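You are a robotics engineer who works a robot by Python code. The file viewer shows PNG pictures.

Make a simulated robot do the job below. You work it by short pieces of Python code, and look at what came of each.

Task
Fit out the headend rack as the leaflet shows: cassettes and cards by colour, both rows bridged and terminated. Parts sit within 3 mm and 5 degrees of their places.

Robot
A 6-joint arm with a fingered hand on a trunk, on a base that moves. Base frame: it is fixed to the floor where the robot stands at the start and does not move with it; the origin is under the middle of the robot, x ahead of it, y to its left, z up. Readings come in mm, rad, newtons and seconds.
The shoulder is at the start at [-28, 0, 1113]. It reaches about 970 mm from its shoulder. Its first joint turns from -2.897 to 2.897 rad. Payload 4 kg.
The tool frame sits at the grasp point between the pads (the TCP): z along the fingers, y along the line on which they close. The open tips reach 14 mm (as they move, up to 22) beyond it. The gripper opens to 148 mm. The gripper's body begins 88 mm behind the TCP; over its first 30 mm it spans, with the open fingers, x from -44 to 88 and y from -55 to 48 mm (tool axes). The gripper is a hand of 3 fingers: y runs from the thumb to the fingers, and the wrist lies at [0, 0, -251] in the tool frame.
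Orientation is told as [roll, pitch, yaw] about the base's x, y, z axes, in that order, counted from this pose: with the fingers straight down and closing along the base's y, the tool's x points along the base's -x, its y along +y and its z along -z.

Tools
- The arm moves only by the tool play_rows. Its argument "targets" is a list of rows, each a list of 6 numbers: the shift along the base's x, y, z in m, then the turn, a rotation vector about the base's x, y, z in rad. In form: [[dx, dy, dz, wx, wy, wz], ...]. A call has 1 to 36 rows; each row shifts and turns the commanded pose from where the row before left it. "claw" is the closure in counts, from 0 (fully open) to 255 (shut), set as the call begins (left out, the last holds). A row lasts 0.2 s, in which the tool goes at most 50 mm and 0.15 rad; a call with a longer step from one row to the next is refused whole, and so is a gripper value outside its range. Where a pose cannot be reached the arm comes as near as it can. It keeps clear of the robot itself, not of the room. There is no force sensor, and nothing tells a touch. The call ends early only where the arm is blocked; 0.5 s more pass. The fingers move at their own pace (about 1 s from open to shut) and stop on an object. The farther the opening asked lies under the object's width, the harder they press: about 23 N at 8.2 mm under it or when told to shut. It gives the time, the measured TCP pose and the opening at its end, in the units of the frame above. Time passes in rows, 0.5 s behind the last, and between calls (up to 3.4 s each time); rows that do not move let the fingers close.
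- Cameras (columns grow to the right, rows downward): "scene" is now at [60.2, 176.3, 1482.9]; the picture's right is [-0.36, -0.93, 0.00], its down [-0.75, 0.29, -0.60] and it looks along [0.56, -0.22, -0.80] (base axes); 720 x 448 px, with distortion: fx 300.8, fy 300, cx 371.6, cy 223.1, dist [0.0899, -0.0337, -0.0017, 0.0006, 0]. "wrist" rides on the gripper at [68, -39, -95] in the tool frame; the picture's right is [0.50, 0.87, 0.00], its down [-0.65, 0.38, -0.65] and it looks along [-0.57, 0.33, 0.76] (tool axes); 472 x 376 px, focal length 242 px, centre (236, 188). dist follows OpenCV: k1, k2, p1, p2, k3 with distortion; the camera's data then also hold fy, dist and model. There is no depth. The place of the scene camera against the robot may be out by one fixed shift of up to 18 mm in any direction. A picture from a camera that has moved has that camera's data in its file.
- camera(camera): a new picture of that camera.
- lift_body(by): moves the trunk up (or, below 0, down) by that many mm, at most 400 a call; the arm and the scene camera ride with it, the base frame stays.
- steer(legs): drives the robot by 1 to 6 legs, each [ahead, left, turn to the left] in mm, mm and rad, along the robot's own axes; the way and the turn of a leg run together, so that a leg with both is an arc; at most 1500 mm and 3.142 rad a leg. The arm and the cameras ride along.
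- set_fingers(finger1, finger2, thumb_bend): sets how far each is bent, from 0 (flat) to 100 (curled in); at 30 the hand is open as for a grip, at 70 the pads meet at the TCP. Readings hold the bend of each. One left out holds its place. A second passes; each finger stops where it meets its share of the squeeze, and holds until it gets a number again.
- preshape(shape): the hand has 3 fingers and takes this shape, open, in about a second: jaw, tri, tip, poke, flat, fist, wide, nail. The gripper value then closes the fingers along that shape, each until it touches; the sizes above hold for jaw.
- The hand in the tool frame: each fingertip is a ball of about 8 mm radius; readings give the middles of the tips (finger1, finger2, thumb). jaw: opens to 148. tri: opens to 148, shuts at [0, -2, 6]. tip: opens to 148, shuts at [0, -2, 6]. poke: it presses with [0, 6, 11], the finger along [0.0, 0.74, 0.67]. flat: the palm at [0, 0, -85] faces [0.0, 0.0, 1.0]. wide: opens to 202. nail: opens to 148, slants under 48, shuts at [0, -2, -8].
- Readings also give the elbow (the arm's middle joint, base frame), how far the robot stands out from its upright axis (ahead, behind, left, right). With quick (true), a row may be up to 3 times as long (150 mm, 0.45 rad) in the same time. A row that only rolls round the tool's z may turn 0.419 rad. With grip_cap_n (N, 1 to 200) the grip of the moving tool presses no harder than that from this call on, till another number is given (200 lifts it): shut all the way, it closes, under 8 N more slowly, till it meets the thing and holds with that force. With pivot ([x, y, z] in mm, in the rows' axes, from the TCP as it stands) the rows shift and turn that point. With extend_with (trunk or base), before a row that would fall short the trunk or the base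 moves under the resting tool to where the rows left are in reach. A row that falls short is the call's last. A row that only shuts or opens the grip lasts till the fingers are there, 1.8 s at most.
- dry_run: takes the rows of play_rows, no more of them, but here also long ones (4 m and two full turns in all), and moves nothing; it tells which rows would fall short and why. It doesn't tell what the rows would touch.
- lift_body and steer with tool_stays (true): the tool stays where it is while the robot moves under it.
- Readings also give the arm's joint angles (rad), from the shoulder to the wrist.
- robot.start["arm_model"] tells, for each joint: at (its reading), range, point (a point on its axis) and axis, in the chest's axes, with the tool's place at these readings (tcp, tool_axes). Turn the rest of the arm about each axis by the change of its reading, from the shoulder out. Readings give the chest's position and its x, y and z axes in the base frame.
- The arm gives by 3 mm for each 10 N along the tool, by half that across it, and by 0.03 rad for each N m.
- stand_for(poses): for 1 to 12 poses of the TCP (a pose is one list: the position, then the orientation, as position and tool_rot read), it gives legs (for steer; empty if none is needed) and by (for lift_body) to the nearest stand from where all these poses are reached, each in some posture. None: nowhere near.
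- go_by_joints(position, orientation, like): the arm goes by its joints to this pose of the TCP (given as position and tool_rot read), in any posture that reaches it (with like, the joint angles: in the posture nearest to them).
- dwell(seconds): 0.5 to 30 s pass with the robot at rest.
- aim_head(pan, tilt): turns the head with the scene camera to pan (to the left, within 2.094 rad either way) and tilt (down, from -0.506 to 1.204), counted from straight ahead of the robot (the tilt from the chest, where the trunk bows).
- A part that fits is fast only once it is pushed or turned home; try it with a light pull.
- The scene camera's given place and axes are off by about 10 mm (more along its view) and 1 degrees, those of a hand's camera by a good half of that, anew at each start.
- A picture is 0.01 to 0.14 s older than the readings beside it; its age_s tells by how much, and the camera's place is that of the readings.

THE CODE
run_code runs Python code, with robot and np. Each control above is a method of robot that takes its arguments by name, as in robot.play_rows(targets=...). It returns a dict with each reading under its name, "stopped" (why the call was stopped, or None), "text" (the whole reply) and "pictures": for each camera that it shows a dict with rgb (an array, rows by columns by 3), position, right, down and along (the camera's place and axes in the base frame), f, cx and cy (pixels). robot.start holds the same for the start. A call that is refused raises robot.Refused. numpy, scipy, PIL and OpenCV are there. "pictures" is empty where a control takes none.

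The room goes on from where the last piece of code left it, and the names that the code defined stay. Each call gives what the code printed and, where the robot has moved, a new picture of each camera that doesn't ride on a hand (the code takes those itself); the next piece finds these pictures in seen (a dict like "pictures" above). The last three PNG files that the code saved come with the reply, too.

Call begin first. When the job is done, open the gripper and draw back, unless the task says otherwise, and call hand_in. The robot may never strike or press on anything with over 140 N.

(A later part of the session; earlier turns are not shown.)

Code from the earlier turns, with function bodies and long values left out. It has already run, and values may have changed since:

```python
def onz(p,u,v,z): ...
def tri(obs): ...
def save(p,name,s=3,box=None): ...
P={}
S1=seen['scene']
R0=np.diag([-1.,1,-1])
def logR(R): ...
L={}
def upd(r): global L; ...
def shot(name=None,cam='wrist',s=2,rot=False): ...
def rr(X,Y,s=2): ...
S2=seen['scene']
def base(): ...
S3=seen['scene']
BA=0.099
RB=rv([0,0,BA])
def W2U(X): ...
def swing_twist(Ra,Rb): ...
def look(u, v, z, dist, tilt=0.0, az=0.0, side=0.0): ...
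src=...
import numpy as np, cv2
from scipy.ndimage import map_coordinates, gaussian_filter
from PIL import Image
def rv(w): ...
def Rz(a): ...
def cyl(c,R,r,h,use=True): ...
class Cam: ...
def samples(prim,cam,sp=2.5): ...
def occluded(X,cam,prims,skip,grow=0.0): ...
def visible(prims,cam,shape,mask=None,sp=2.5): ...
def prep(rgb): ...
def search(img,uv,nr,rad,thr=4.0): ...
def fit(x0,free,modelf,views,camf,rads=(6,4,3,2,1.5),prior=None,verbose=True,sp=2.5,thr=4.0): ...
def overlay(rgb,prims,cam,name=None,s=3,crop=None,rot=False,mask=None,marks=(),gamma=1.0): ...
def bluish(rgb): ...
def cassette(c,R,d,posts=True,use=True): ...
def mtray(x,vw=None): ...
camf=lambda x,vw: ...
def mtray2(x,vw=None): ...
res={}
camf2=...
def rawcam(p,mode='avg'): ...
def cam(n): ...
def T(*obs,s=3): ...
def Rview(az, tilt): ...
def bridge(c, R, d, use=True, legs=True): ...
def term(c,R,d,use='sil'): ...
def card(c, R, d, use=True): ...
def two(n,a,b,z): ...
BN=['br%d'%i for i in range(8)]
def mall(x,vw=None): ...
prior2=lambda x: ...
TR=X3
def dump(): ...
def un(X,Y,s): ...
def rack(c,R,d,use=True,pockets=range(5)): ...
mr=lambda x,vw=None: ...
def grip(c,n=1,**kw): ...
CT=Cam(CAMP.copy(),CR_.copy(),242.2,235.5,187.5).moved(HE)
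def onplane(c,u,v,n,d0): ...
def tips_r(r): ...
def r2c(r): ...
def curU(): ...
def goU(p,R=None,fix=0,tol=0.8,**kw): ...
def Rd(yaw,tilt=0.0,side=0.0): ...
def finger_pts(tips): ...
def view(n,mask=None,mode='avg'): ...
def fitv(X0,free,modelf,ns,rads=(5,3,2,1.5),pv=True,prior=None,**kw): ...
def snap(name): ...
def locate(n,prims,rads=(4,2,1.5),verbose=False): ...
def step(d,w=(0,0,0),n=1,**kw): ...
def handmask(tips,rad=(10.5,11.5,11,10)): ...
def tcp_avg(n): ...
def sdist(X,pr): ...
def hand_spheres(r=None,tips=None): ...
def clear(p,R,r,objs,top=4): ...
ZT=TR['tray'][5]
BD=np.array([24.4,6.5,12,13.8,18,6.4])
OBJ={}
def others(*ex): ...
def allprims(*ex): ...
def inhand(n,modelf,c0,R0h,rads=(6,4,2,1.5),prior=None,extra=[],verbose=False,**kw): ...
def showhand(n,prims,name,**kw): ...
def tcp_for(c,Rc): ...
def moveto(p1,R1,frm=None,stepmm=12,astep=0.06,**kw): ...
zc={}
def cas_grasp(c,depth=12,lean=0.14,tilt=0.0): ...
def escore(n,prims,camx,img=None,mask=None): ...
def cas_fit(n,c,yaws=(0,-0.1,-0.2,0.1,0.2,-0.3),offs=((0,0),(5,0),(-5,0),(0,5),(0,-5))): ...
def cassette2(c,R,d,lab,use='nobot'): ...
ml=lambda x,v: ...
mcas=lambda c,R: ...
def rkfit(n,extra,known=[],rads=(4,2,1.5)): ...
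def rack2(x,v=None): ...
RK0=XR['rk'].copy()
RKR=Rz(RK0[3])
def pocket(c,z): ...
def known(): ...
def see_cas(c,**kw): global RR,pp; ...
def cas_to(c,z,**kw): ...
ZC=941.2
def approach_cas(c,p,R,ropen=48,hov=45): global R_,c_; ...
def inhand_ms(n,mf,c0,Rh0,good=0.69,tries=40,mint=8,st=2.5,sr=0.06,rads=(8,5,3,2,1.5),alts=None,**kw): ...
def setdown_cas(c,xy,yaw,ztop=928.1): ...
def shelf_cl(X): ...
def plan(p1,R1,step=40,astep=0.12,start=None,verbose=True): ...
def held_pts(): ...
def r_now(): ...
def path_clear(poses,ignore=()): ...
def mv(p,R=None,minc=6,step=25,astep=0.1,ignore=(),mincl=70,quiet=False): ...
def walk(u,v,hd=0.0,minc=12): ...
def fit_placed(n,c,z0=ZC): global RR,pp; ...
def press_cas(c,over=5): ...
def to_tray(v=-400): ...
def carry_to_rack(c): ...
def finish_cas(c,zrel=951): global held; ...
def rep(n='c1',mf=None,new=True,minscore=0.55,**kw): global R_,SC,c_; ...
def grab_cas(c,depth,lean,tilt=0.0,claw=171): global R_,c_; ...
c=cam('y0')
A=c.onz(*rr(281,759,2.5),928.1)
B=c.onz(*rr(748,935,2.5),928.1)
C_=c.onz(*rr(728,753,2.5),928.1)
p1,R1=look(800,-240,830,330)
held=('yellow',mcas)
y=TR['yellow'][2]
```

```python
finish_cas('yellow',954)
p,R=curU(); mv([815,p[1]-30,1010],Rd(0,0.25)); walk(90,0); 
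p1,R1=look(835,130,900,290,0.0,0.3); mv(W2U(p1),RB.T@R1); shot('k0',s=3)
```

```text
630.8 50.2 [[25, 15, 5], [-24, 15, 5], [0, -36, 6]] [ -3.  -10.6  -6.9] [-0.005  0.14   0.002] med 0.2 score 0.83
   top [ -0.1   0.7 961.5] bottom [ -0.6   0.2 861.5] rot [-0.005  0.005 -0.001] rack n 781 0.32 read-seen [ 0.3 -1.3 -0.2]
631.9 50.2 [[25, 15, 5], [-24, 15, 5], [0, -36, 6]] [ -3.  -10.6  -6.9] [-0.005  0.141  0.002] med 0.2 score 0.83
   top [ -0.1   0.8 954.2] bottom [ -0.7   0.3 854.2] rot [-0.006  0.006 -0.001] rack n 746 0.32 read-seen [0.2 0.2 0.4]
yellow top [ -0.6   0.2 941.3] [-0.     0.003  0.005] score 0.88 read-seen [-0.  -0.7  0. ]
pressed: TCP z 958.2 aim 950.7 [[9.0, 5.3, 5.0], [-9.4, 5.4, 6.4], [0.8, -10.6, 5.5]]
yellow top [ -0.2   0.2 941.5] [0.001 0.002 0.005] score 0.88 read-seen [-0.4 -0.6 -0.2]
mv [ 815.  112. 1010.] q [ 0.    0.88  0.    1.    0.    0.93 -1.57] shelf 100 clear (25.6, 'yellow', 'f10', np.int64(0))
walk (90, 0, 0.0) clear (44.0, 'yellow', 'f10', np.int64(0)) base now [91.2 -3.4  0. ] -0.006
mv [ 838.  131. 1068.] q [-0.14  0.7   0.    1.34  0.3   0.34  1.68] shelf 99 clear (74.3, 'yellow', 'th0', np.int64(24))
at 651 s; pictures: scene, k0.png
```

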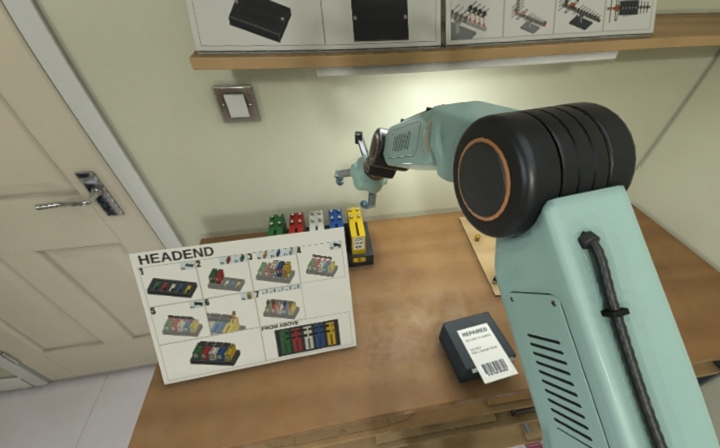

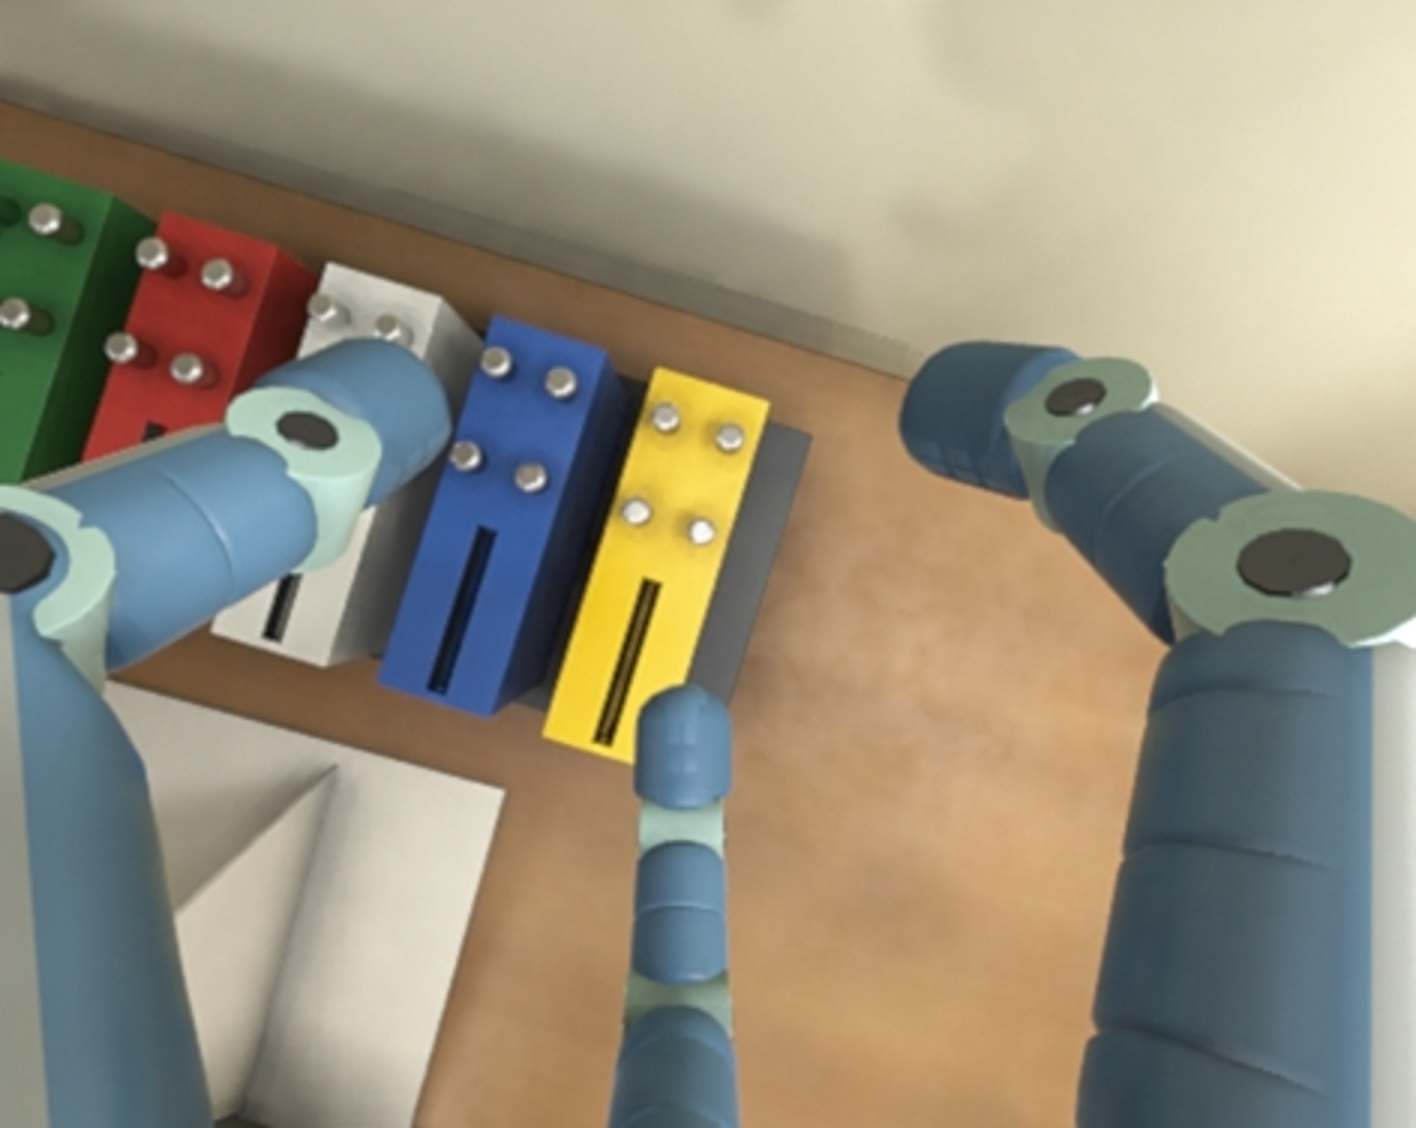

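```python
dump()
for nm,uv in (('table leg',(169,317)),('bin pedal',(130,236)),('door sill',(250,163)),('door frame R',(333,163))): print(nm,W2U(onz(S3,*uv,0)).round())
print('handle',W2U(tri([(S1,175/2.5,467/2.5),(S2,181,158)])[0]).round(),W2U(tri([(S1,292/2.5,460/2.5),(S2,219,155)])[0]).round())
mbr=lambda c,R: bridge(c,R,BD)
def br_fit(n,k,offs=((0,0),(3,0),(-3,0),(0,3),(0,-3)),yaws=(0,-0.15,0.15),z=None):
    z=zc.get(k,ZT); mf=lambda x,v: bridge(np.r_[x['o'][:2],z],Rz(x['o'][2]),BD); best=(0,None)
    for o in offs:
        for y in yaws:
            try: X,V=fitv(dict(o=np.r_[TR[k]]+[*o,y]),dict(o=None),mf,[n],rads=(6,3,1.5),pv=False,verbose=False)
            except Exception: continue
            sc=escore(n,mf(X,None),cam(n))
            if sc>best[0]: best=(sc,X)
        if best[0]>0.6: break
    X=best[1]; print(k,X['o'],'was',TR[k],'score',round(best[0],2))
    if best[0]<0.45: raise RuntimeError('bad fit')
    TR[k]=X['o']; OBJ[k]=mf(X,None)
def br_grasp(k,lean=0.12,roll=0.0,flip=False,h=20):
    Rc=Rz(TR[k][2]+(np.pi if flip else 0)); R=Rc@rv([roll,0,0])@rv([0,-lean,0])@R0
    return np.r_[TR[k][:2],zc.get(k,ZT)+h]-R@[0,-4.8,6],R,Rc
mv([700,0,1050],Rd(-1.5,0.1)); mv([680,-30,1000],Rd(0,0.1)); walk(100,-320)
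grip(r2c(30)); p,R,Rc=br_grasp('br1'); print(clear(p,R,30,others('br1')))
mv(p+[0,0,35],R); snap('e0'); br_fit('e0','br1'); p,R,Rc=br_grasp('br1')
moveto(p+[0,0,15],R,tcp_avg('e0')); step([0,0,-15],n=3)
c_,R_=R.T@(np.r_[TR['br1'][:2],ZT]-p),R.T@Rc; print(c_)
kwb=dict(mf=mbr,alts=[],st=1.2,sr=0.05,rads=(6,4,3,2,1.5),minscore=0.4,tries=20)
rep(**kwb); showhand('c1',mbr(c_,R_),'a.png',s=5,crop=(130,90,350,260))
grip(230,5); rep(**kwb); showhand('c1',mbr(c_,R_),'b.png',s=5,crop=(130,90,350,260));
```

```text
table leg [ 124. 1485.   -0.]
bin pedal [ 524. 1772.    0.]
door sill [ 966. 1238.    0.]
door frame R [969. 764.   0.]
handle [ 913.  954. 1021.] [ 948.  864. 1004.]
mv [ 700    0 1050] q [-0.    0.62  0.    1.36 -0.    0.99 -0.07] shelf 106 clear (80.6, 'leaflet', 'th1', np.int64(11))
mv [ 680  -30 1000] q [ 0.05  0.63  0.    1.49  0.01  0.84 -1.63] shelf 108 clear (108.7, 'leaflet', 'cam', np.int64(0))
walk (100, -320, 0.0) clear (103.9, 'card_white', 'th0', np.int64(23)) base now [ 100.6 -307.9    0. ] 0.01
[(8.4, 'tray', 'f10'), (14.6, 'bench', 'f10'), (15.2, 'br0', 'f10'), (67.3, 'tm1', 'f21')]
mv [ 694. -311.  889.] q [ 0.01  0.8   0.    1.54  0.04  0.61 -1.77] shelf 160 clear (20.6, 'br1', 'f10', np.int64(9))
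br1 [ 696.679 -315.829    0.165] was [ 695.947 -315.365    0.164] score 0.68
[ 2.394 -4.8   25.856]
668.3 43.6 [[24, 14, 6], [-25, 14, 6], [0, -30, 6]] [ 5.5 -6.7 25.2] [-0.01   0.181 -0.017] med 0.14 score 0.68
670.2 20.0 [[6, 8, 2], [-5, 8, 1], [0, -17, 5]] [ 2.9 -3.6 25.6] [-0.07   0.134 -0.018] med 0.21 score 0.64
at 670 s; pictures: scene, a.png, b.png
```

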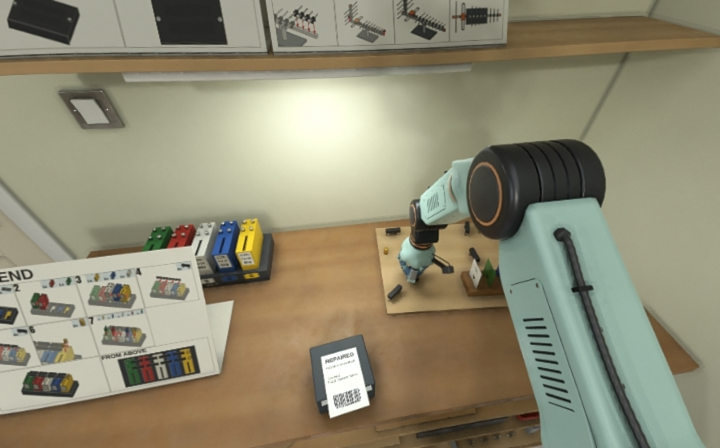

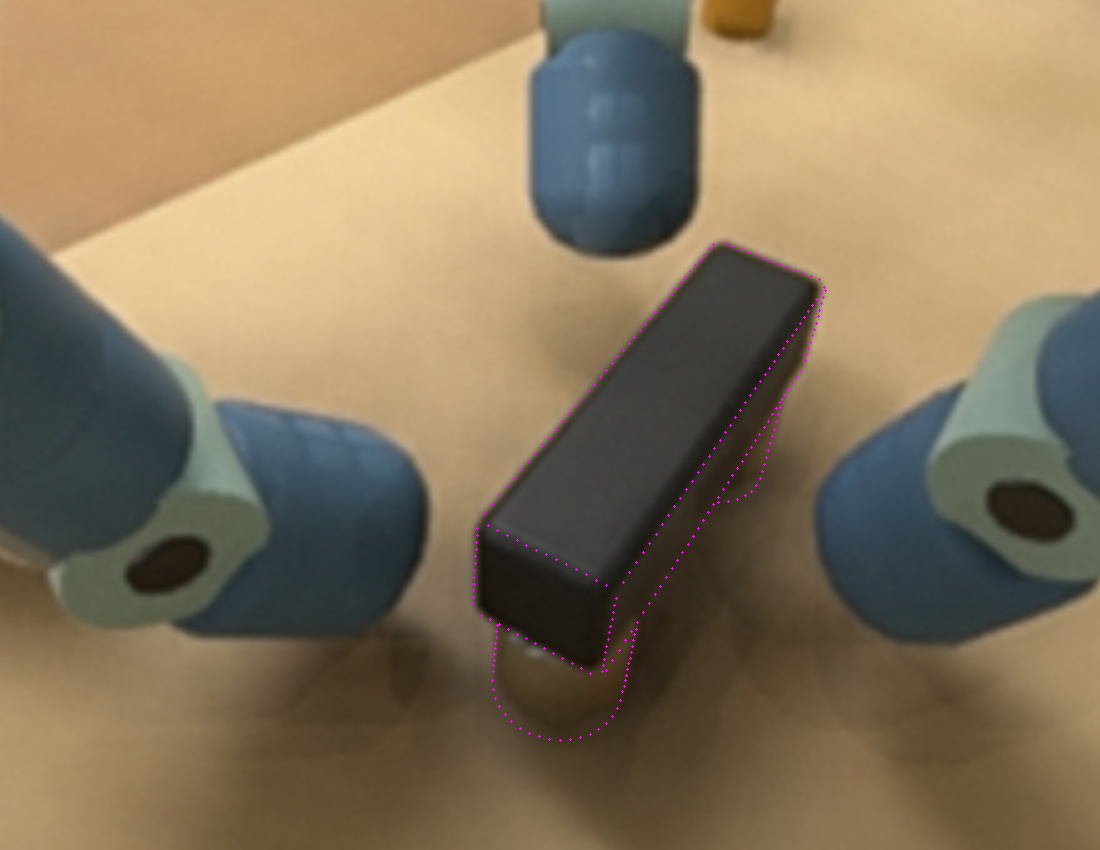

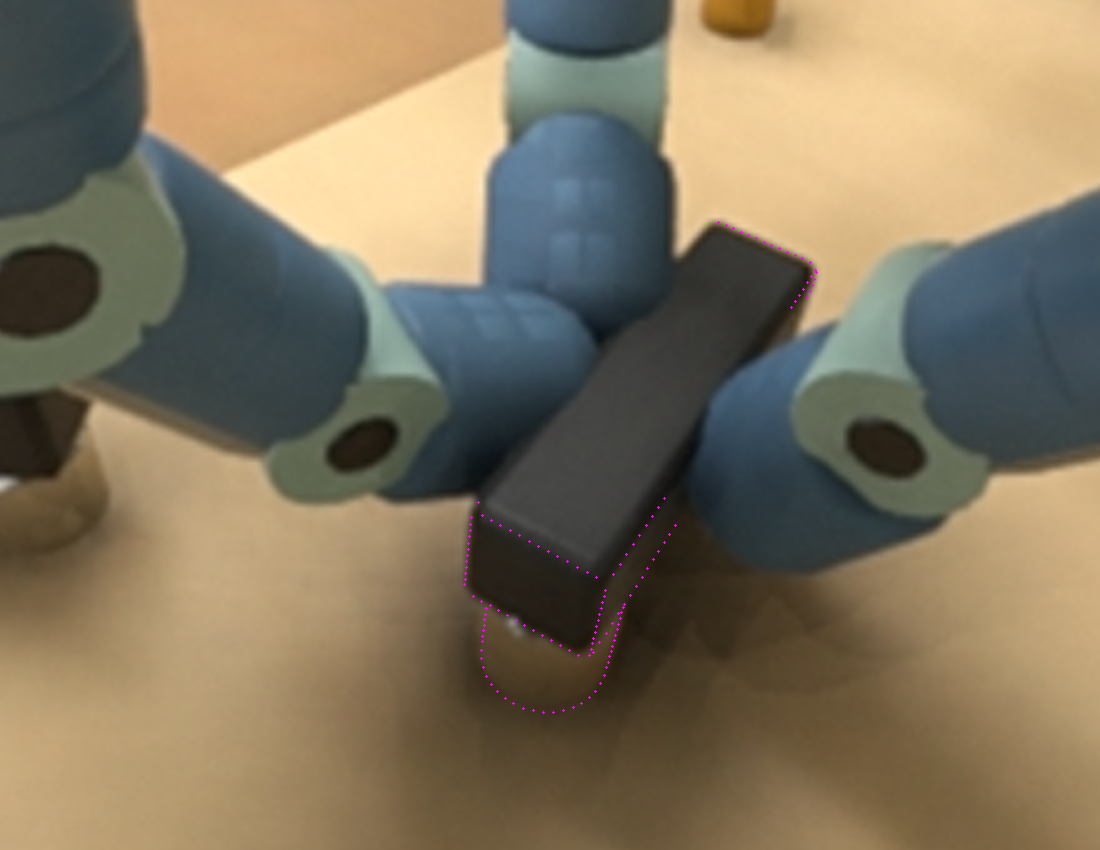

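```python
src2=r'''
_samples0=samples
def rbox(c,R,h,rho,use=True): return ('box',np.array(c,float),R,np.array(h,float),('r',rho) if use else False)
def samples(prim,cam,sp=2.5):
    k,c,R,h,use=prim
    if not isinstance(use,tuple): return _samples0(prim,cam,sp)
    rho=use[1]; o=R.T@(cam.o-c); out=[]; sc=cam.f/max(30,np.linalg.norm(o)); hi=h-rho
    for i in range(3):
        j,l=(i+1)%3,(i+2)%3
        for sj in (-1,1):
            for sl in (-1,1):
                a=np.zeros(3);a[j]=sj*hi[j];a[l]=sl*hi[l]; v=o-a; v[i]=0; dv=np.linalg.norm(v); v/=dv
                fj=o[j]*sj>h[j]; fl=o[l]*sl>h[l]
                if not(fj or fl): continue
                if fj and fl:
                    if min(v[j]*sj,v[l]*sl)<0.3: continue   # grazing face: no clear inner edge
                    nn=np.zeros(3); nn[j]=sj*.707; nn[l]=sl*.707
                else:
                    nn=np.zeros(3); nn[j]=-v[l]; nn[l]=v[j]
                    if nn[j]*sj+nn[l]*sl<0: nn=-nn
                ln=2*hi[i]*sc
                if ln<4: continue
                n=int(max(2,min(40,ln/sp))); t=np.zeros(3); t[i]=1
                for s in np.linspace(-1,1,n)*(1-min(0.5,2/ln)): out.append(np.r_[(a+rho*nn+t*s*hi[i])/h,t])
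    return np.array(out).reshape(-1,6)
'''
exec(src2); open('ef.py','a').write(src2)
grip(r2c(32),4); snap('q0'); step([0,0,30],n=3); snap('q1'); grip(r2c(55))
cc=np.r_[TR['br1'][:2],ZT+20]; qn=['q0','q1']
for i,(yaw,tl,dz) in enumerate(((0.16,0.12,35),(0.8,0.0,40),(-0.6,0.2,40),(-1.3,0.0,40),(-2.0,0.1,40),(-2.98,0.1,40))):
    R=Rd(yaw,tl); mv(cc+[0,0,dz]+R@[10,-6,0],R,quiet=True); snap('q%d'%(i+2)); qn.append('q%d'%(i+2))
def bridge(c,R,d,use=True,legs=True,rho=None):
    Lh,Wh,bh,lh,lx,lr=d[:6]; rho=RHO if rho is None else rho
    o=[rbox(c+R@[0,0,lh+bh/2],R,[Lh,Wh,bh/2],rho,use)]
    for s_ in (-1,1): o.append(cyl(c+R@[s_*lx,0,lh/2],R,lr,lh/2,'sil' if (use and legs) else False))
    return o
for rho in (0.6,1.0,1.4,1.8,2.2):
    RHO=rho; mf=lambda x,v: bridge(np.r_[x['o'][:2],ZT],Rz(x['o'][2]),x['bd'])
    X,V=fitv(dict(o=TR['br1'],bd=BD),dict(o=None,bd=[0,1,2,3,5]),mf,qn,rads=(5,3,2,1.5),sp=1.5,verbose=False)
    print(rho,X['o'],X['bd'],np.mean([escore(n,mf(X,None),camf2(X,v)) for n,v in zip(qn,V)]).round(3)); res[rho]=(X,V)
```

```text
0.6 [ 696.062 -314.363    0.173] [24.32   6.531 12.781 12.566 18.     6.58 ] 0.794
1.0 [ 696.063 -314.36     0.172] [24.423  6.619 13.008 12.468 18.     6.572] 0.798
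1.4 [ 696.066 -314.355    0.172] [24.521  6.703 13.254 12.355 18.     6.563] 0.804
1.8 [ 696.064 -314.357    0.172] [24.62   6.788 13.488 12.246 18.     6.56 ] 0.805
2.2 [ 696.061 -314.356    0.172] [24.709  6.87  13.729 12.14  18.     6.551] 0.805
at 686 s; pictures: scene
```

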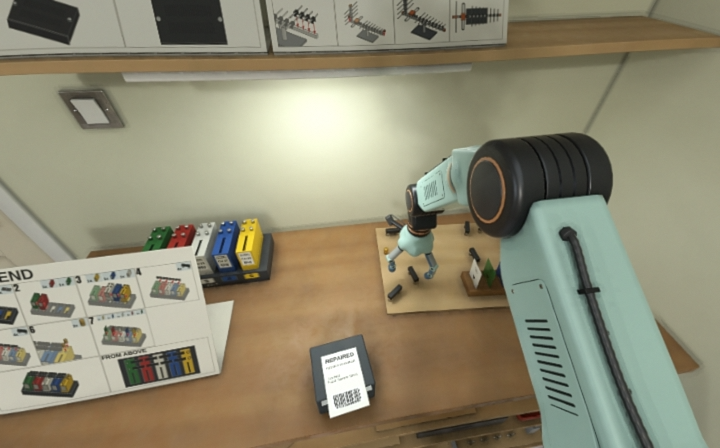

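```python
RHO=1.8; X,V=res[1.8]; BD=X['bd'].copy(); TR['br1']=X['o']
for k in BN: OBJ[k]=bridge(np.r_[TR[k][:2],ZT],Rz(TR[k][2]),BD)
ims=[]
for n,v in zip(qn,V):
    c=camf2(X,v); Rt=c.R@CT.R.T; pt=c.o-Rt@CT.o; ct=Rt.T@(np.r_[X['o'][:2],ZT]-pt); Rt_=Rt.T@Rz(X['o'][2])
    o=inhand_ms(n,mbr,ct+[1,-1,1],Rt_@rv([.03,-.03,.03]),alts=[],st=1.2,sr=0.05,rads=(6,4,3,2,1.5),tries=10,sp=1.5)
    print(n,X[n][:3].round(2),'err',(Rt_.T@(o[0]-ct)).round(2),logR(Rt_.T@o[1]),round(o[2]['score'],2))
    a=CT.proj(ct+Rt_@[0,0,15])[0].astype(int); ims.append(showhand(n,mbr(ct,Rt_),None,s=4,crop=(a[0]-50,a[1]-50,a[0]+50,a[1]+50)))
Image.fromarray(np.vstack([np.hstack(ims[:4]),np.hstack(ims[4:])])).save('a.png')
```

```text
q0 [-0.29 -0.64  0.12] err [-0.06 -0.09  0.1 ] [-0.003 -0.001  0.001] 0.73
q1 [-0.24 -0.47  0.01] err [-0.17 -0.1   0.26] [-0.002  0.002  0.003] 0.73
q2 [-0.14 -0.56 -0.23] err [-0.37 -0.08  0.31] [0.001 0.014 0.005] 0.77
q3 [ 0.13 -0.32 -0.35] err [ 0.01 -0.47 -0.61] [-0.049  0.012  0.012] 0.85
q4 [ 0.57  0.36 -0.03] err [-0.1  -0.16  0.07] [-0.009  0.001 -0.002] 0.86
q5 [ 0.37 -0.47  0.02] err [ 0.02 -0.04  0.14] [-0.005 -0.007  0.002] 0.84
q6 [-0.16 -0.29 -0.41] err [-0.02 -0.29 -0.04] [-0.015  0.001  0.   ] 0.94
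q7 [ 0.2  -0.93  0.11] err [0.14 0.19 0.26] [ 0.007 -0.005 -0.001] 0.86
at 686 s; pictures: a.png
```

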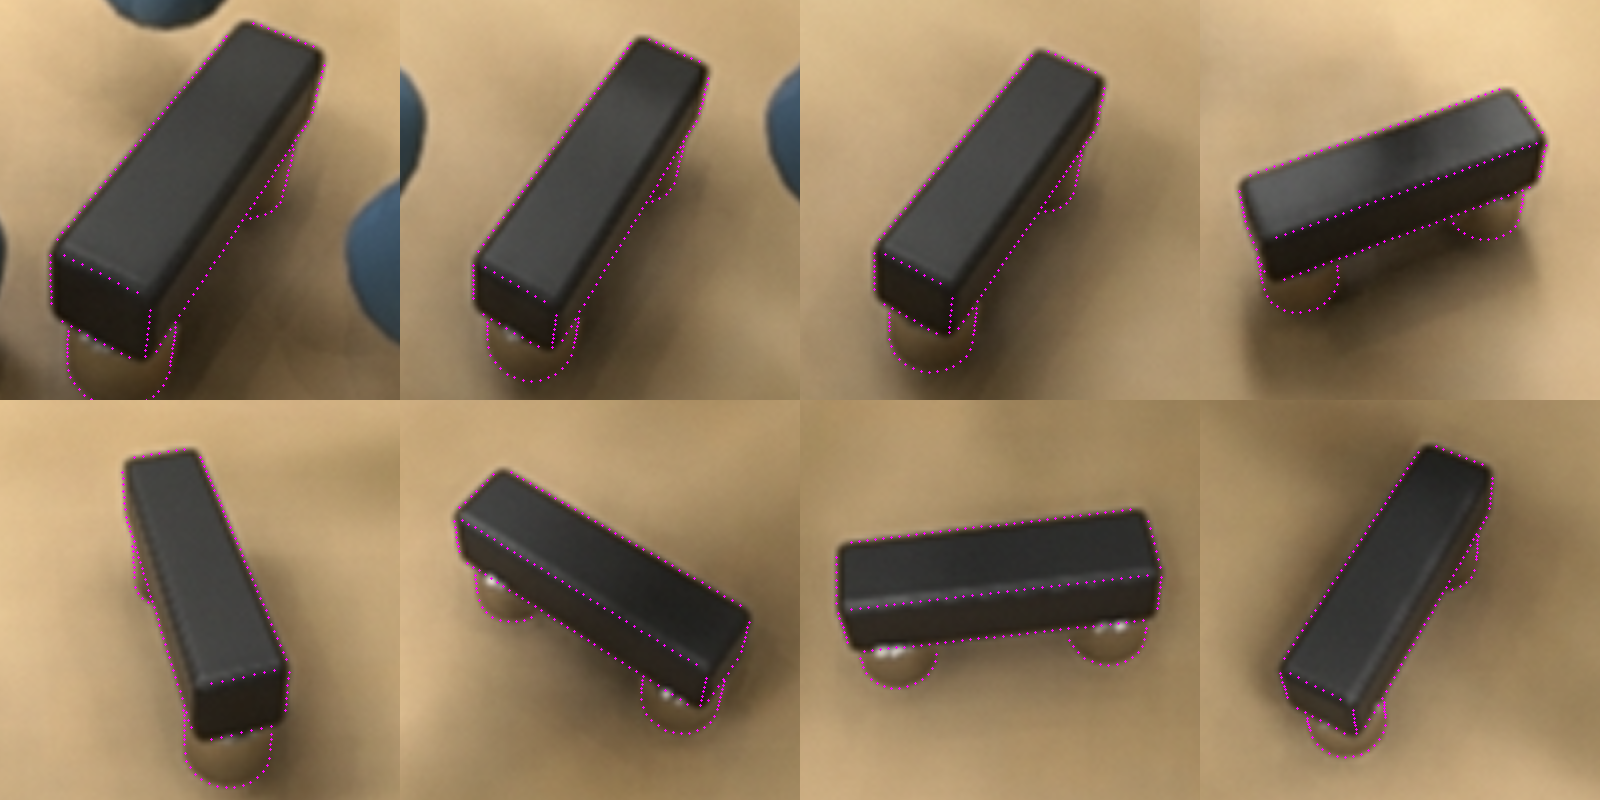

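```python
kwb=dict(mf=mbr,alts=[],st=1.0,sr=0.05,rads=(6,4,3,2,1.5),minscore=0.45,tries=20,sp=1.5)
def grab_br(k,lean=0.12,roll=0.0,flip=False,h=17.5,claw=226,lift=6):
    global c_,R_,held
    grip(r2c(30)); p,R,Rc=br_grasp(k,lean,roll,flip,h); print(clear(p,R,30,others(k),3))
    mv(p+[0,0,35],R,minc=5); snap('e0'); br_fit('e0',k); p,R,Rc=br_grasp(k,lean,roll,flip,h)
    moveto(p+[0,0,15],R,tcp_avg('e0')); step([0,0,-15],n=3)
    c_,R_=R.T@(np.r_[TR[k][:2],zc.get(k,ZT)]-p),R.T@Rc; cw=c_.copy()
    rep(**kwb); d=curU()[1]@(c_-cw)
    if np.linalg.norm(d)>0.9: step(d); c_=cw; rep(**kwb)
    grip(claw,5)
    kw=dict(kwb); kw['alts']=[(np.array([c_[0],-4.5,c_[2]]),rv([0,lean,0])@R0)]
    rep(**kw); z0=c_[2]; step([0,0,lift],n=3); rep(**kwb); held=(k,mbr)
    if c_[2]-z0>2: raise RuntimeError('slipped')
mv(cc+[0,0,70],Rd(-1.4,0.1)); grab_br('br1')
showhand('c1',mbr(c_,R_),'a.png',s=5,crop=(130,90,350,260));
```

```text
mv [ 697. -316.  918.] q [ 0.01  0.76  0.    1.51  0.    0.69 -0.18] shelf 206 clear (24.9, 'br1', 'f20', np.int64(0))
[(5.9, 'tray', 'f10'), (12.1, 'bench', 'f10'), (13.5, 'br0', 'f10')]
mv [ 695. -310.  887.] q [ 0.01  0.81  0.    1.54  0.04  0.6  -1.78] shelf 207 clear (18.3, 'br1', 'f10', np.int64(19))
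br1 [ 696.137 -313.979    0.173] was [ 696.064 -314.357    0.172] score 0.71
696.9 43.9 [[24, 15, 5], [-26, 15, 6], [0, -29, 6]] [ 2.5 -6.2 24.2] [ 0.008  0.114 -0.001] med 0.09 score 0.7
697.4 43.9 [[24, 15, 5], [-26, 15, 6], [0, -29, 6]] [ 2.3 -5.4 24. ] [ 0.006  0.119 -0.005] med 0.1 score 0.71
699.3 18.4 [[8, 8, 2], [-7, 8, 2], [0, -18, 5]] [ 2.5 -2.7 22.5] [-0.125  0.106 -0.02 ] med 0.09 score 0.73
700.3 17.9 [[8, 8, 2], [-6, 8, 3], [0, -18, 5]] [ 2.3 -2.8 23.4] [-0.107  0.111 -0.017] med 0.11 score 0.77
at 700 s; pictures: scene, a.png
```

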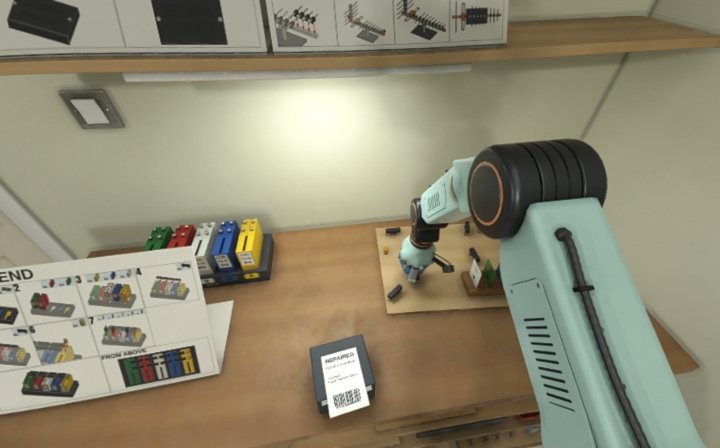

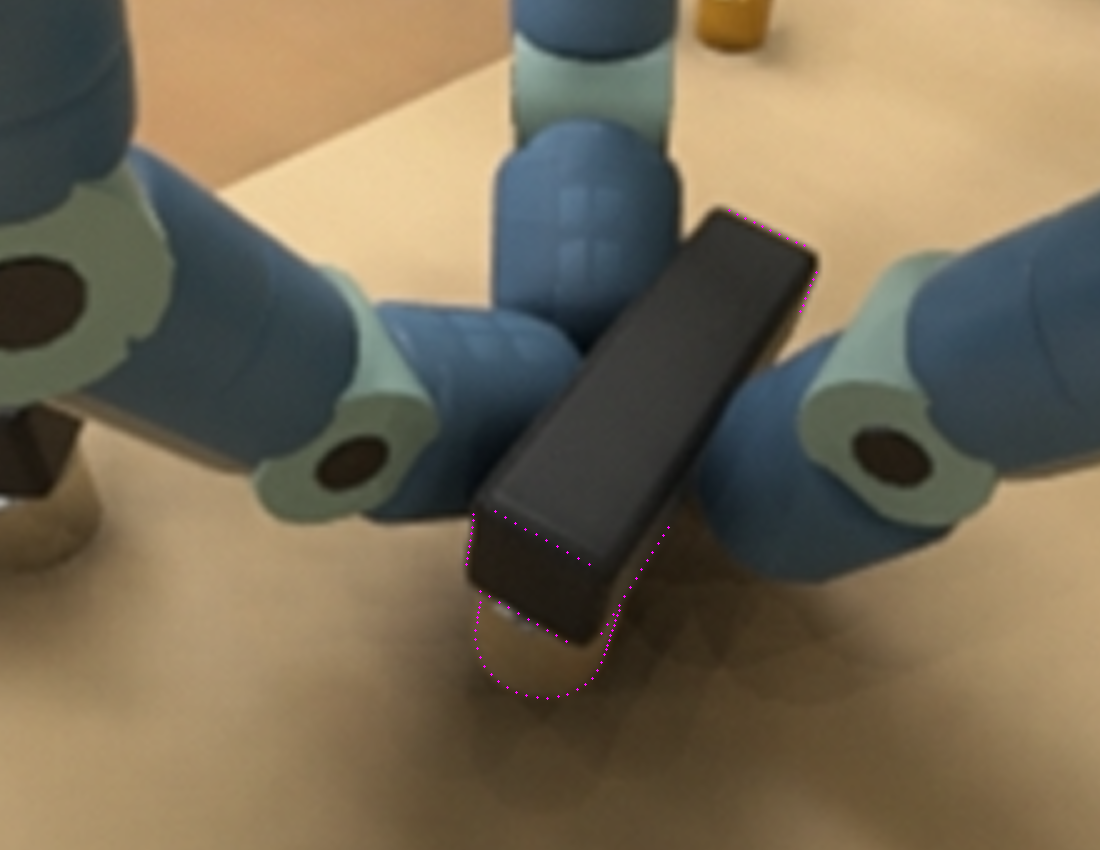

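```python
def U(rel):
    o=W2U(base()[0]); return o+Rz(L['robot x, y, heading'][2]-BA)@np.array(rel,float)
def yaw_now(): R=curU()[1]; M=swing_twist(R0,R); return -M[1]
def spin_to(q7t,p=None,Rref=None):
    """go to p with the hand upright and turned so that joint 7 ends near q7t"""
    p=curU()[0] if p is None else np.array(p,float); o=W2U(base()[0]); p0=curU()[0]; az0=np.arctan2(*(p0-o)[1::-1]); az=np.arctan2(*(p-o)[1::-1])
    q7=L['joint angles'][6]; n=int(np.ceil(max(abs(q7t-q7)/1.6,abs(az-az0)/0.7,1e-3)))
    for s in np.linspace(0,1,n+1)[1:]:
        a=az0+(az-az0)*s; r_=np.linalg.norm((p0-o)[:2])*(1-s)+np.linalg.norm((p-o)[:2])*s
        mv([o[0]+r_*np.cos(a),o[1]+r_*np.sin(a),p0[2]+(p[2]-p0[2])*s],Rd(a-(q7+(q7t-q7)*s)-1.571),step=35,astep=0.12,quiet=True)
step([0,0,60],n=4); rep(**kwb)
mv([600,-300,1050]); spin_to(1.8,U([340,-80,1150])); rep(**kwb)
walk(90,900); rep(**kwb)
spin_to(1.8,U([-20,-350,1150])); upd(robot.aim_head(pan=-0.5,tilt=0.8))
walk(600,910); rep(**kwb)
```

```text
701.6 16.1 [[11, 8, 4], [-9, 8, 4], [0, -18, 5]] [ 1.7 -2.2 24.6] [-0.093  0.102  0.   ] med 0.23 score 0.83
mv [ 600 -300 1050] q [-0.01  0.33  0.    1.85  0.03  0.76 -1.75] shelf 190 clear (61.3, 'br0', 'held', np.int64(0))
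711.5 17.2 [[14, 10, 5], [-11, 9, 5], [0, -18, 5]] [ 2.3 -3.9 22.7] [-0.035  0.074 -0.022] med 0.13 score 0.74
walk (90, 900, 0.0) clear (183.3, 'leaflet', 'held', np.int64(19)) base now [ 84.4 896.6   0. ] 0.031
722.3 17.1 [[14, 10, 5], [-12, 8, 6], [0, -18, 5]] [ 2.5 -4.  22.5] [-0.032  0.083 -0.017] med 0.2 score 0.76
walk (600, 910, 0.0) clear (63.4, 'leaflet', 'held', np.int64(23)) base now [595.3 903.    0. ] -0.009
731.1 17.0 [[14, 8, 6], [-12, 8, 6], [0, -18, 5]] [ 1.5 -3.5 25.8] [-0.011  0.08  -0.024] med 0.33 score 0.76
at 731 s; pictures: scene
```

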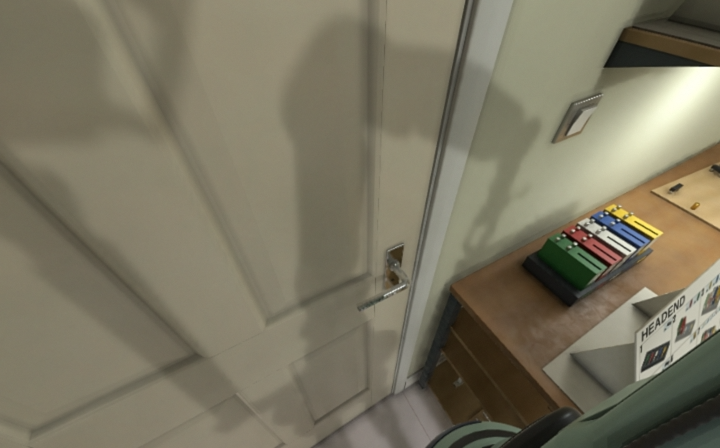

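```python
showhand('c1',mbr(c_,R_),'a.png',s=5,crop=(130,90,350,260)); upd(robot.dwell(seconds=1)); rep(**kwb); rep(**kwb)
upd(robot.aim_head(pan=-1.0,tilt=0.5))
```

```text
732.1 17.0 [[14, 8, 6], [-12, 8, 6], [0, -18, 5]] [ 1.5 -3.4 25.8] [-0.021  0.081 -0.028] med 0.31 score 0.75
732.1 17.0 [[14, 8, 6], [-12, 8, 6], [0, -18, 5]] [ 1.5 -3.4 25.8] [-0.02   0.079 -0.029] med 0.33 score 0.74
at 733 s; pictures: scene, a.png
```

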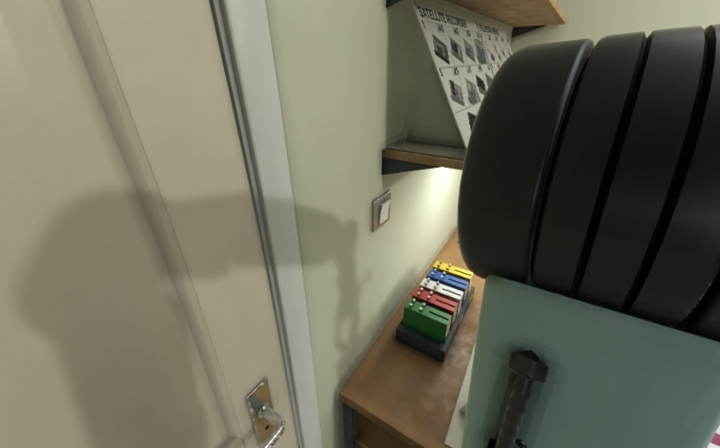

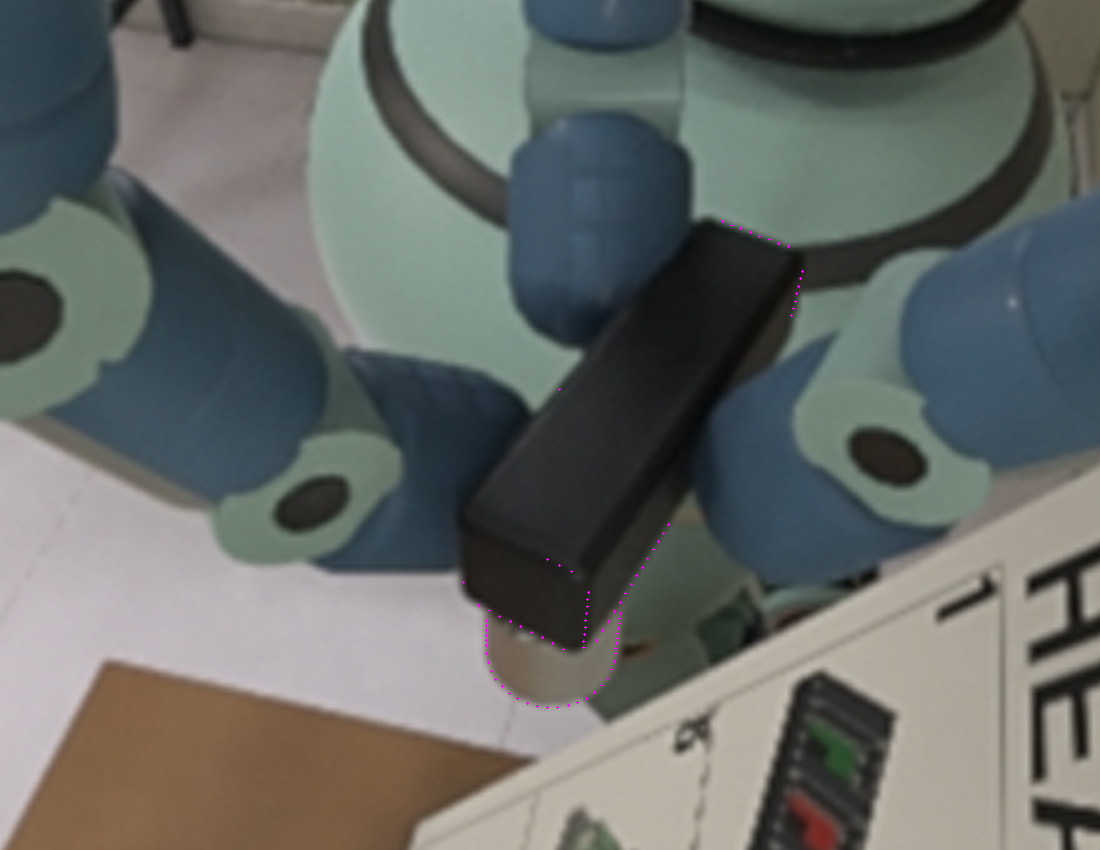

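```python
class HandOcc:
    def __init__(s,tips,rad=(10,11,11.5,11)):
        C=[];Rr=[]
        for f in finger_pts(tips):
            for k in range(3):
                for t in np.linspace(0,1,8): C.append(f[k]+(f[k+1]-f[k])*t); Rr.append(rad[k]+(rad[k+1]-rad[k])*t)
        s.C=(np.array(C)-CT.o)@CT.R; s.R=np.array(Rr)
    def __call__(s,Xc):
        ln=np.linalg.norm(Xc,axis=1); d=Xc/ln[:,None]; t=d@s.C.T; per=np.sqrt(np.maximum(0,(s.C**2).sum(1)[None]-t**2))
        hit=per<s.R+0.006*t; ent=t-np.sqrt(np.maximum(0,(s.R-1.2)**2-per**2))
        return (hit&(ent<ln[:,None])).any(1)
def handmask(tips): return HandOcc(tips)
def visible(prims,cam,shape,mask=None,sp=2.5):
    res=[]
    for i,pr in enumerate(prims):
        if pr[4] is False: continue
        if (pr[1]-cam.o)@cam.R[:,2]<-np.linalg.norm(pr[3]): continue
        S=samples(pr,cam,sp)
        if not len(S): continue
        X=pr[1]+(S[:,:3]*pr[3])@pr[2].T; Tn=S[:,3:]@pr[2].T; Tn/=np.linalg.norm(Tn,axis=1)[:,None]
        uv=cam.proj(X); t=cam.proj(X+0.1*Tn)-uv; t/=np.linalg.norm(t,axis=1)[:,None]+1e-12
        ok=((X-cam.o)@cam.R[:,2]>10)&(uv[:,0]>3)&(uv[:,1]>3)&(uv[:,0]<shape[1]-4)&(uv[:,1]<shape[0]-4)
        if not ok.any(): continue
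        ok&=~occluded(X,cam,prims,i)
        if callable(mask): ok&=~mask((X-cam.o)@cam.R)
        elif mask is not None:
            ij=np.clip(np.round(uv),0,[shape[1]-1,shape[0]-1]).astype(int); ok&=~mask[ij[:,1],ij[:,0]]
        if ok.any(): res.append((i,S[ok,:3],uv[ok],np.stack([-t[ok,1],t[ok,0]],1)))
    return res
rep(**kwb); rep(**kwb); showhand('c1',mbr(c_,R_),'a.png',s=5,crop=(130,90,350,260))
upd(robot.aim_head(pan=-0.9,tilt=0.7))
walk(685,895)
def bpos(row,j,z=0.0):
    X=RK0[:3]+RKR@[(47.9,15.95)[row],(1.5-j)*58,0]; X[2]=ZC+z; return X
RBR=RKR@Rz(np.pi/2)
mv([780,560,1110],Rd(np.pi/2)); mv([830,510,1010],Rd(np.pi/2))
mv(*tcp_for(bpos(0,0,30),RBR)); rep(**kwb)
```

```text
733.5 17.0 [[14, 8, 6], [-12, 8, 6], [0, -18, 5]] [ 1.8 -2.9 25.6] [-0.006  0.083 -0.068] med 0.34 score 0.67
733.5 17.0 [[14, 8, 6], [-12, 8, 6], [0, -18, 5]] [ 1.7 -2.9 25.6] [-0.01   0.083 -0.062] med 0.29 score 0.68
walk (685, 895, 0.0) clear (36.4, 'leaflet', 'held', np.int64(14)) base now [680.6 890.2   0. ] 0.001
mv [ 780  560 1110] q [1.31 0.   0.   2.18 0.1  0.94 1.78] shelf 85 clear (42.8, 'leaflet', 'held', np.int64(0))
mv [ 830  510 1010] q [1.2  0.32 0.   2.1  0.12 0.7  1.85] shelf 84 clear (61.0, 'wall', 'cam', np.int64(10))
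mv [879. 345. 997.] q [1.24 0.76 0.   1.35 0.13 1.08 1.9 ] shelf 49 clear (18.3, 'wall', 'cam', np.int64(14))
Traceback (most recent call last):
  File "code92", line 38, in <module>
    mv(*tcp_for(bpos(0,0,30),RBR)); rep(**kwb)
    ~~^^^^^^^^^^^^^^^^^^^^^^^^^^^^
  File "code70", line 53, in mv
    if pl[2]<mincl or b[0]<minc: raise RuntimeError('too near: %s %s'%(pl[2],b))
                                 ^^^^^^^^^^^^^^^^^^^^^^^^^^^^^^^^^^^^^^^^^^^^^^^
RuntimeError: too near: 49.16576024232915 (18.3, 'wall', 'cam', np.int64(14))
at 739 s; pictures: scene, a.png
```

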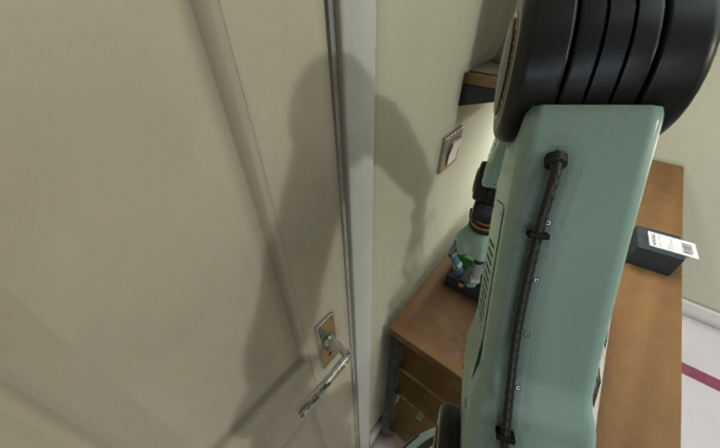

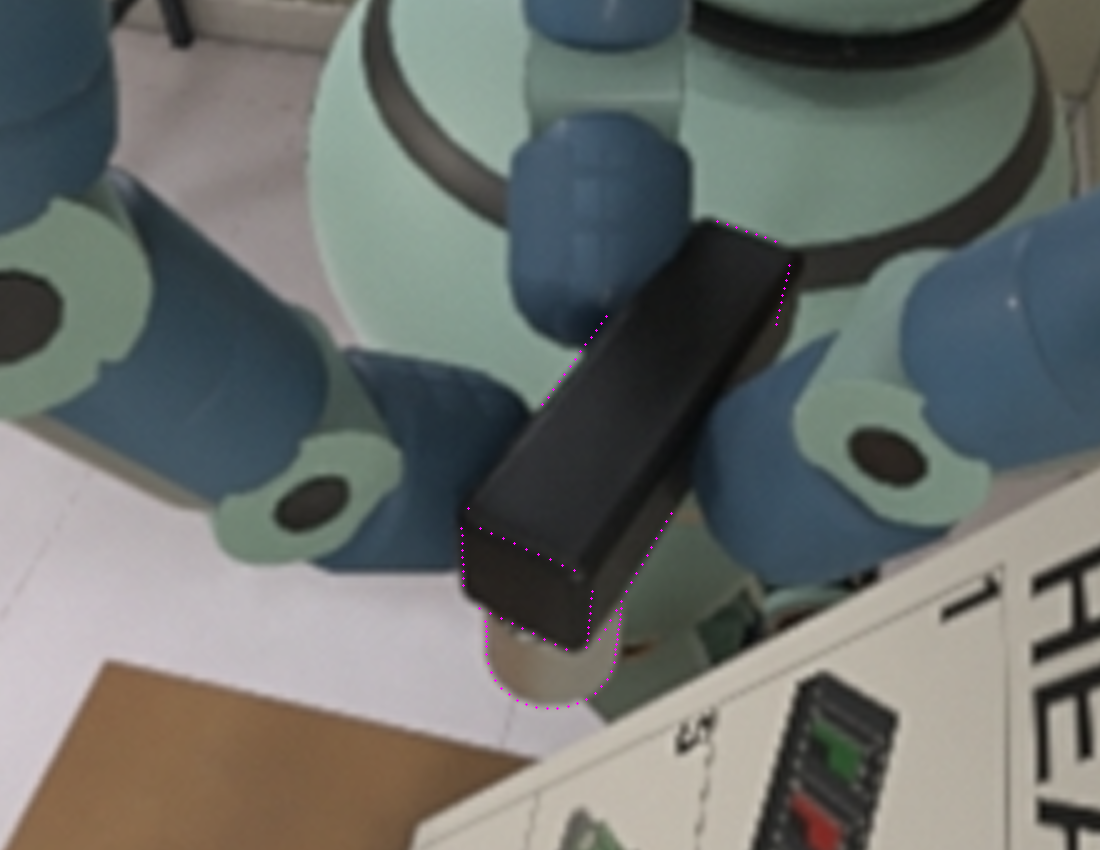

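```python
SL0=seen['scene']
upd(robot.aim_head(pan=-0.9,tilt=0.35)); SL1=robot.camera(camera='scene')['pictures']['scene']; save(SL1,'a.png',4,box=(380,40,620,300))
def search(img,uv,nr,rad,thr=4.0,dark=False):
    s=np.arange(-rad-2.5,rad+2.51,0.25); tn=np.stack([nr[:,1],-nr[:,0]],1); prof=0
    for off in (-1,0,1):
        Q=uv[:,None,:]+s[None,:,None]*nr[:,None,:]+off*tn[:,None,:]
        prof=prof+np.stack([map_coordinates(img[...,c],[Q[...,1],Q[...,0]],order=1,mode='nearest') for c in range(3)],-1)/3
    g=np.linalg.norm(prof[:,10:-6]-prof[:,6:-10],axis=-1); ss=s[8:-8]
    g=gaussian_filter(g,(0,1.0))
    pk=np.zeros_like(g,bool); pk[:,1:-1]=(g[:,1:-1]>=g[:,2:])&(g[:,1:-1]>g[:,:-2])
    if dark:
        m=(prof.max(-1)<105)&(np.ptp(prof,axis=-1)<10+0.2*prof.max(-1))&(prof[...,2]-prof[...,0]<12); pk&=m[:,:-16]|m[:,16:]
    sc=np.where(pk,np.sqrt(g)*np.exp(-0.5*(ss/(rad*0.8))**2),0); j=np.clip(sc.argmax(1),1,g.shape[1]-2); I=np.arange(len(j))
    a,b,c=g[I,j-1],g[I,j],g[I,j+1]; dd=np.clip(0.5*(a-c)/np.minimum(a-2*b+c,-1e-6),-1,1)
    return ss[j]+0.25*dd,(b>thr)&(sc[I,j]>0),b
s_fit=src[src.index('def fit('):src.index('def overlay(')].replace("search(vw['img'],uv,nr,rad,thr)","search(vw['img'],uv,nr,rad,thr,isinstance(pr[i][4],tuple))"); exec(s_fit)
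def escore(n,prims,camx,img=None,mask=None):
    img=prep(P[n]['rgb']) if img is None else img; mask=handmask(P[n]['tips']) if mask is None else mask; s=[]
    for i,S,uv,nr in visible(prims,camx,img.shape,mask):
        d,ok,g=search(img,uv,nr,1.5,4.0,isinstance(prims[i][4],tuple)); s.append(np.where(ok,np.exp(-0.5*(d/0.7)**2)*np.minimum(1,np.sqrt(g/20)),0))
    return float(np.concatenate(s).mean()) if s else 0.0
HandOcc.__init__.__defaults__=((9.3,10.5,11.5,11),)
rep(new=False,**kwb); showhand('c1',mbr(c_,R_),'b.png',s=5,crop=(130,90,350,260))
rep(**kwb); rep(**kwb); showhand('c1',mbr(c_,R_),'c.png',s=5,crop=(130,90,350,260));
```

```text
740.3 17.0 [[14, 8, 6], [-13, 9, 6], [0, -18, 5]] [ 1.8 -2.9 25.5] [-0.007  0.085 -0.066] med 0.35 score 0.66
740.3 17.0 [[14, 8, 6], [-13, 9, 6], [0, -18, 5]] [-0.5 -4.6 27.6] [0.092 0.029 0.009] med 0.2 score 0.64
740.3 17.0 [[14, 8, 6], [-13, 9, 6], [0, -18, 5]] [-0.5 -4.5 27.7] [0.09  0.03  0.009] med 0.23 score 0.64
at 740 s; pictures: scene, a.png, b.png, c.png
```

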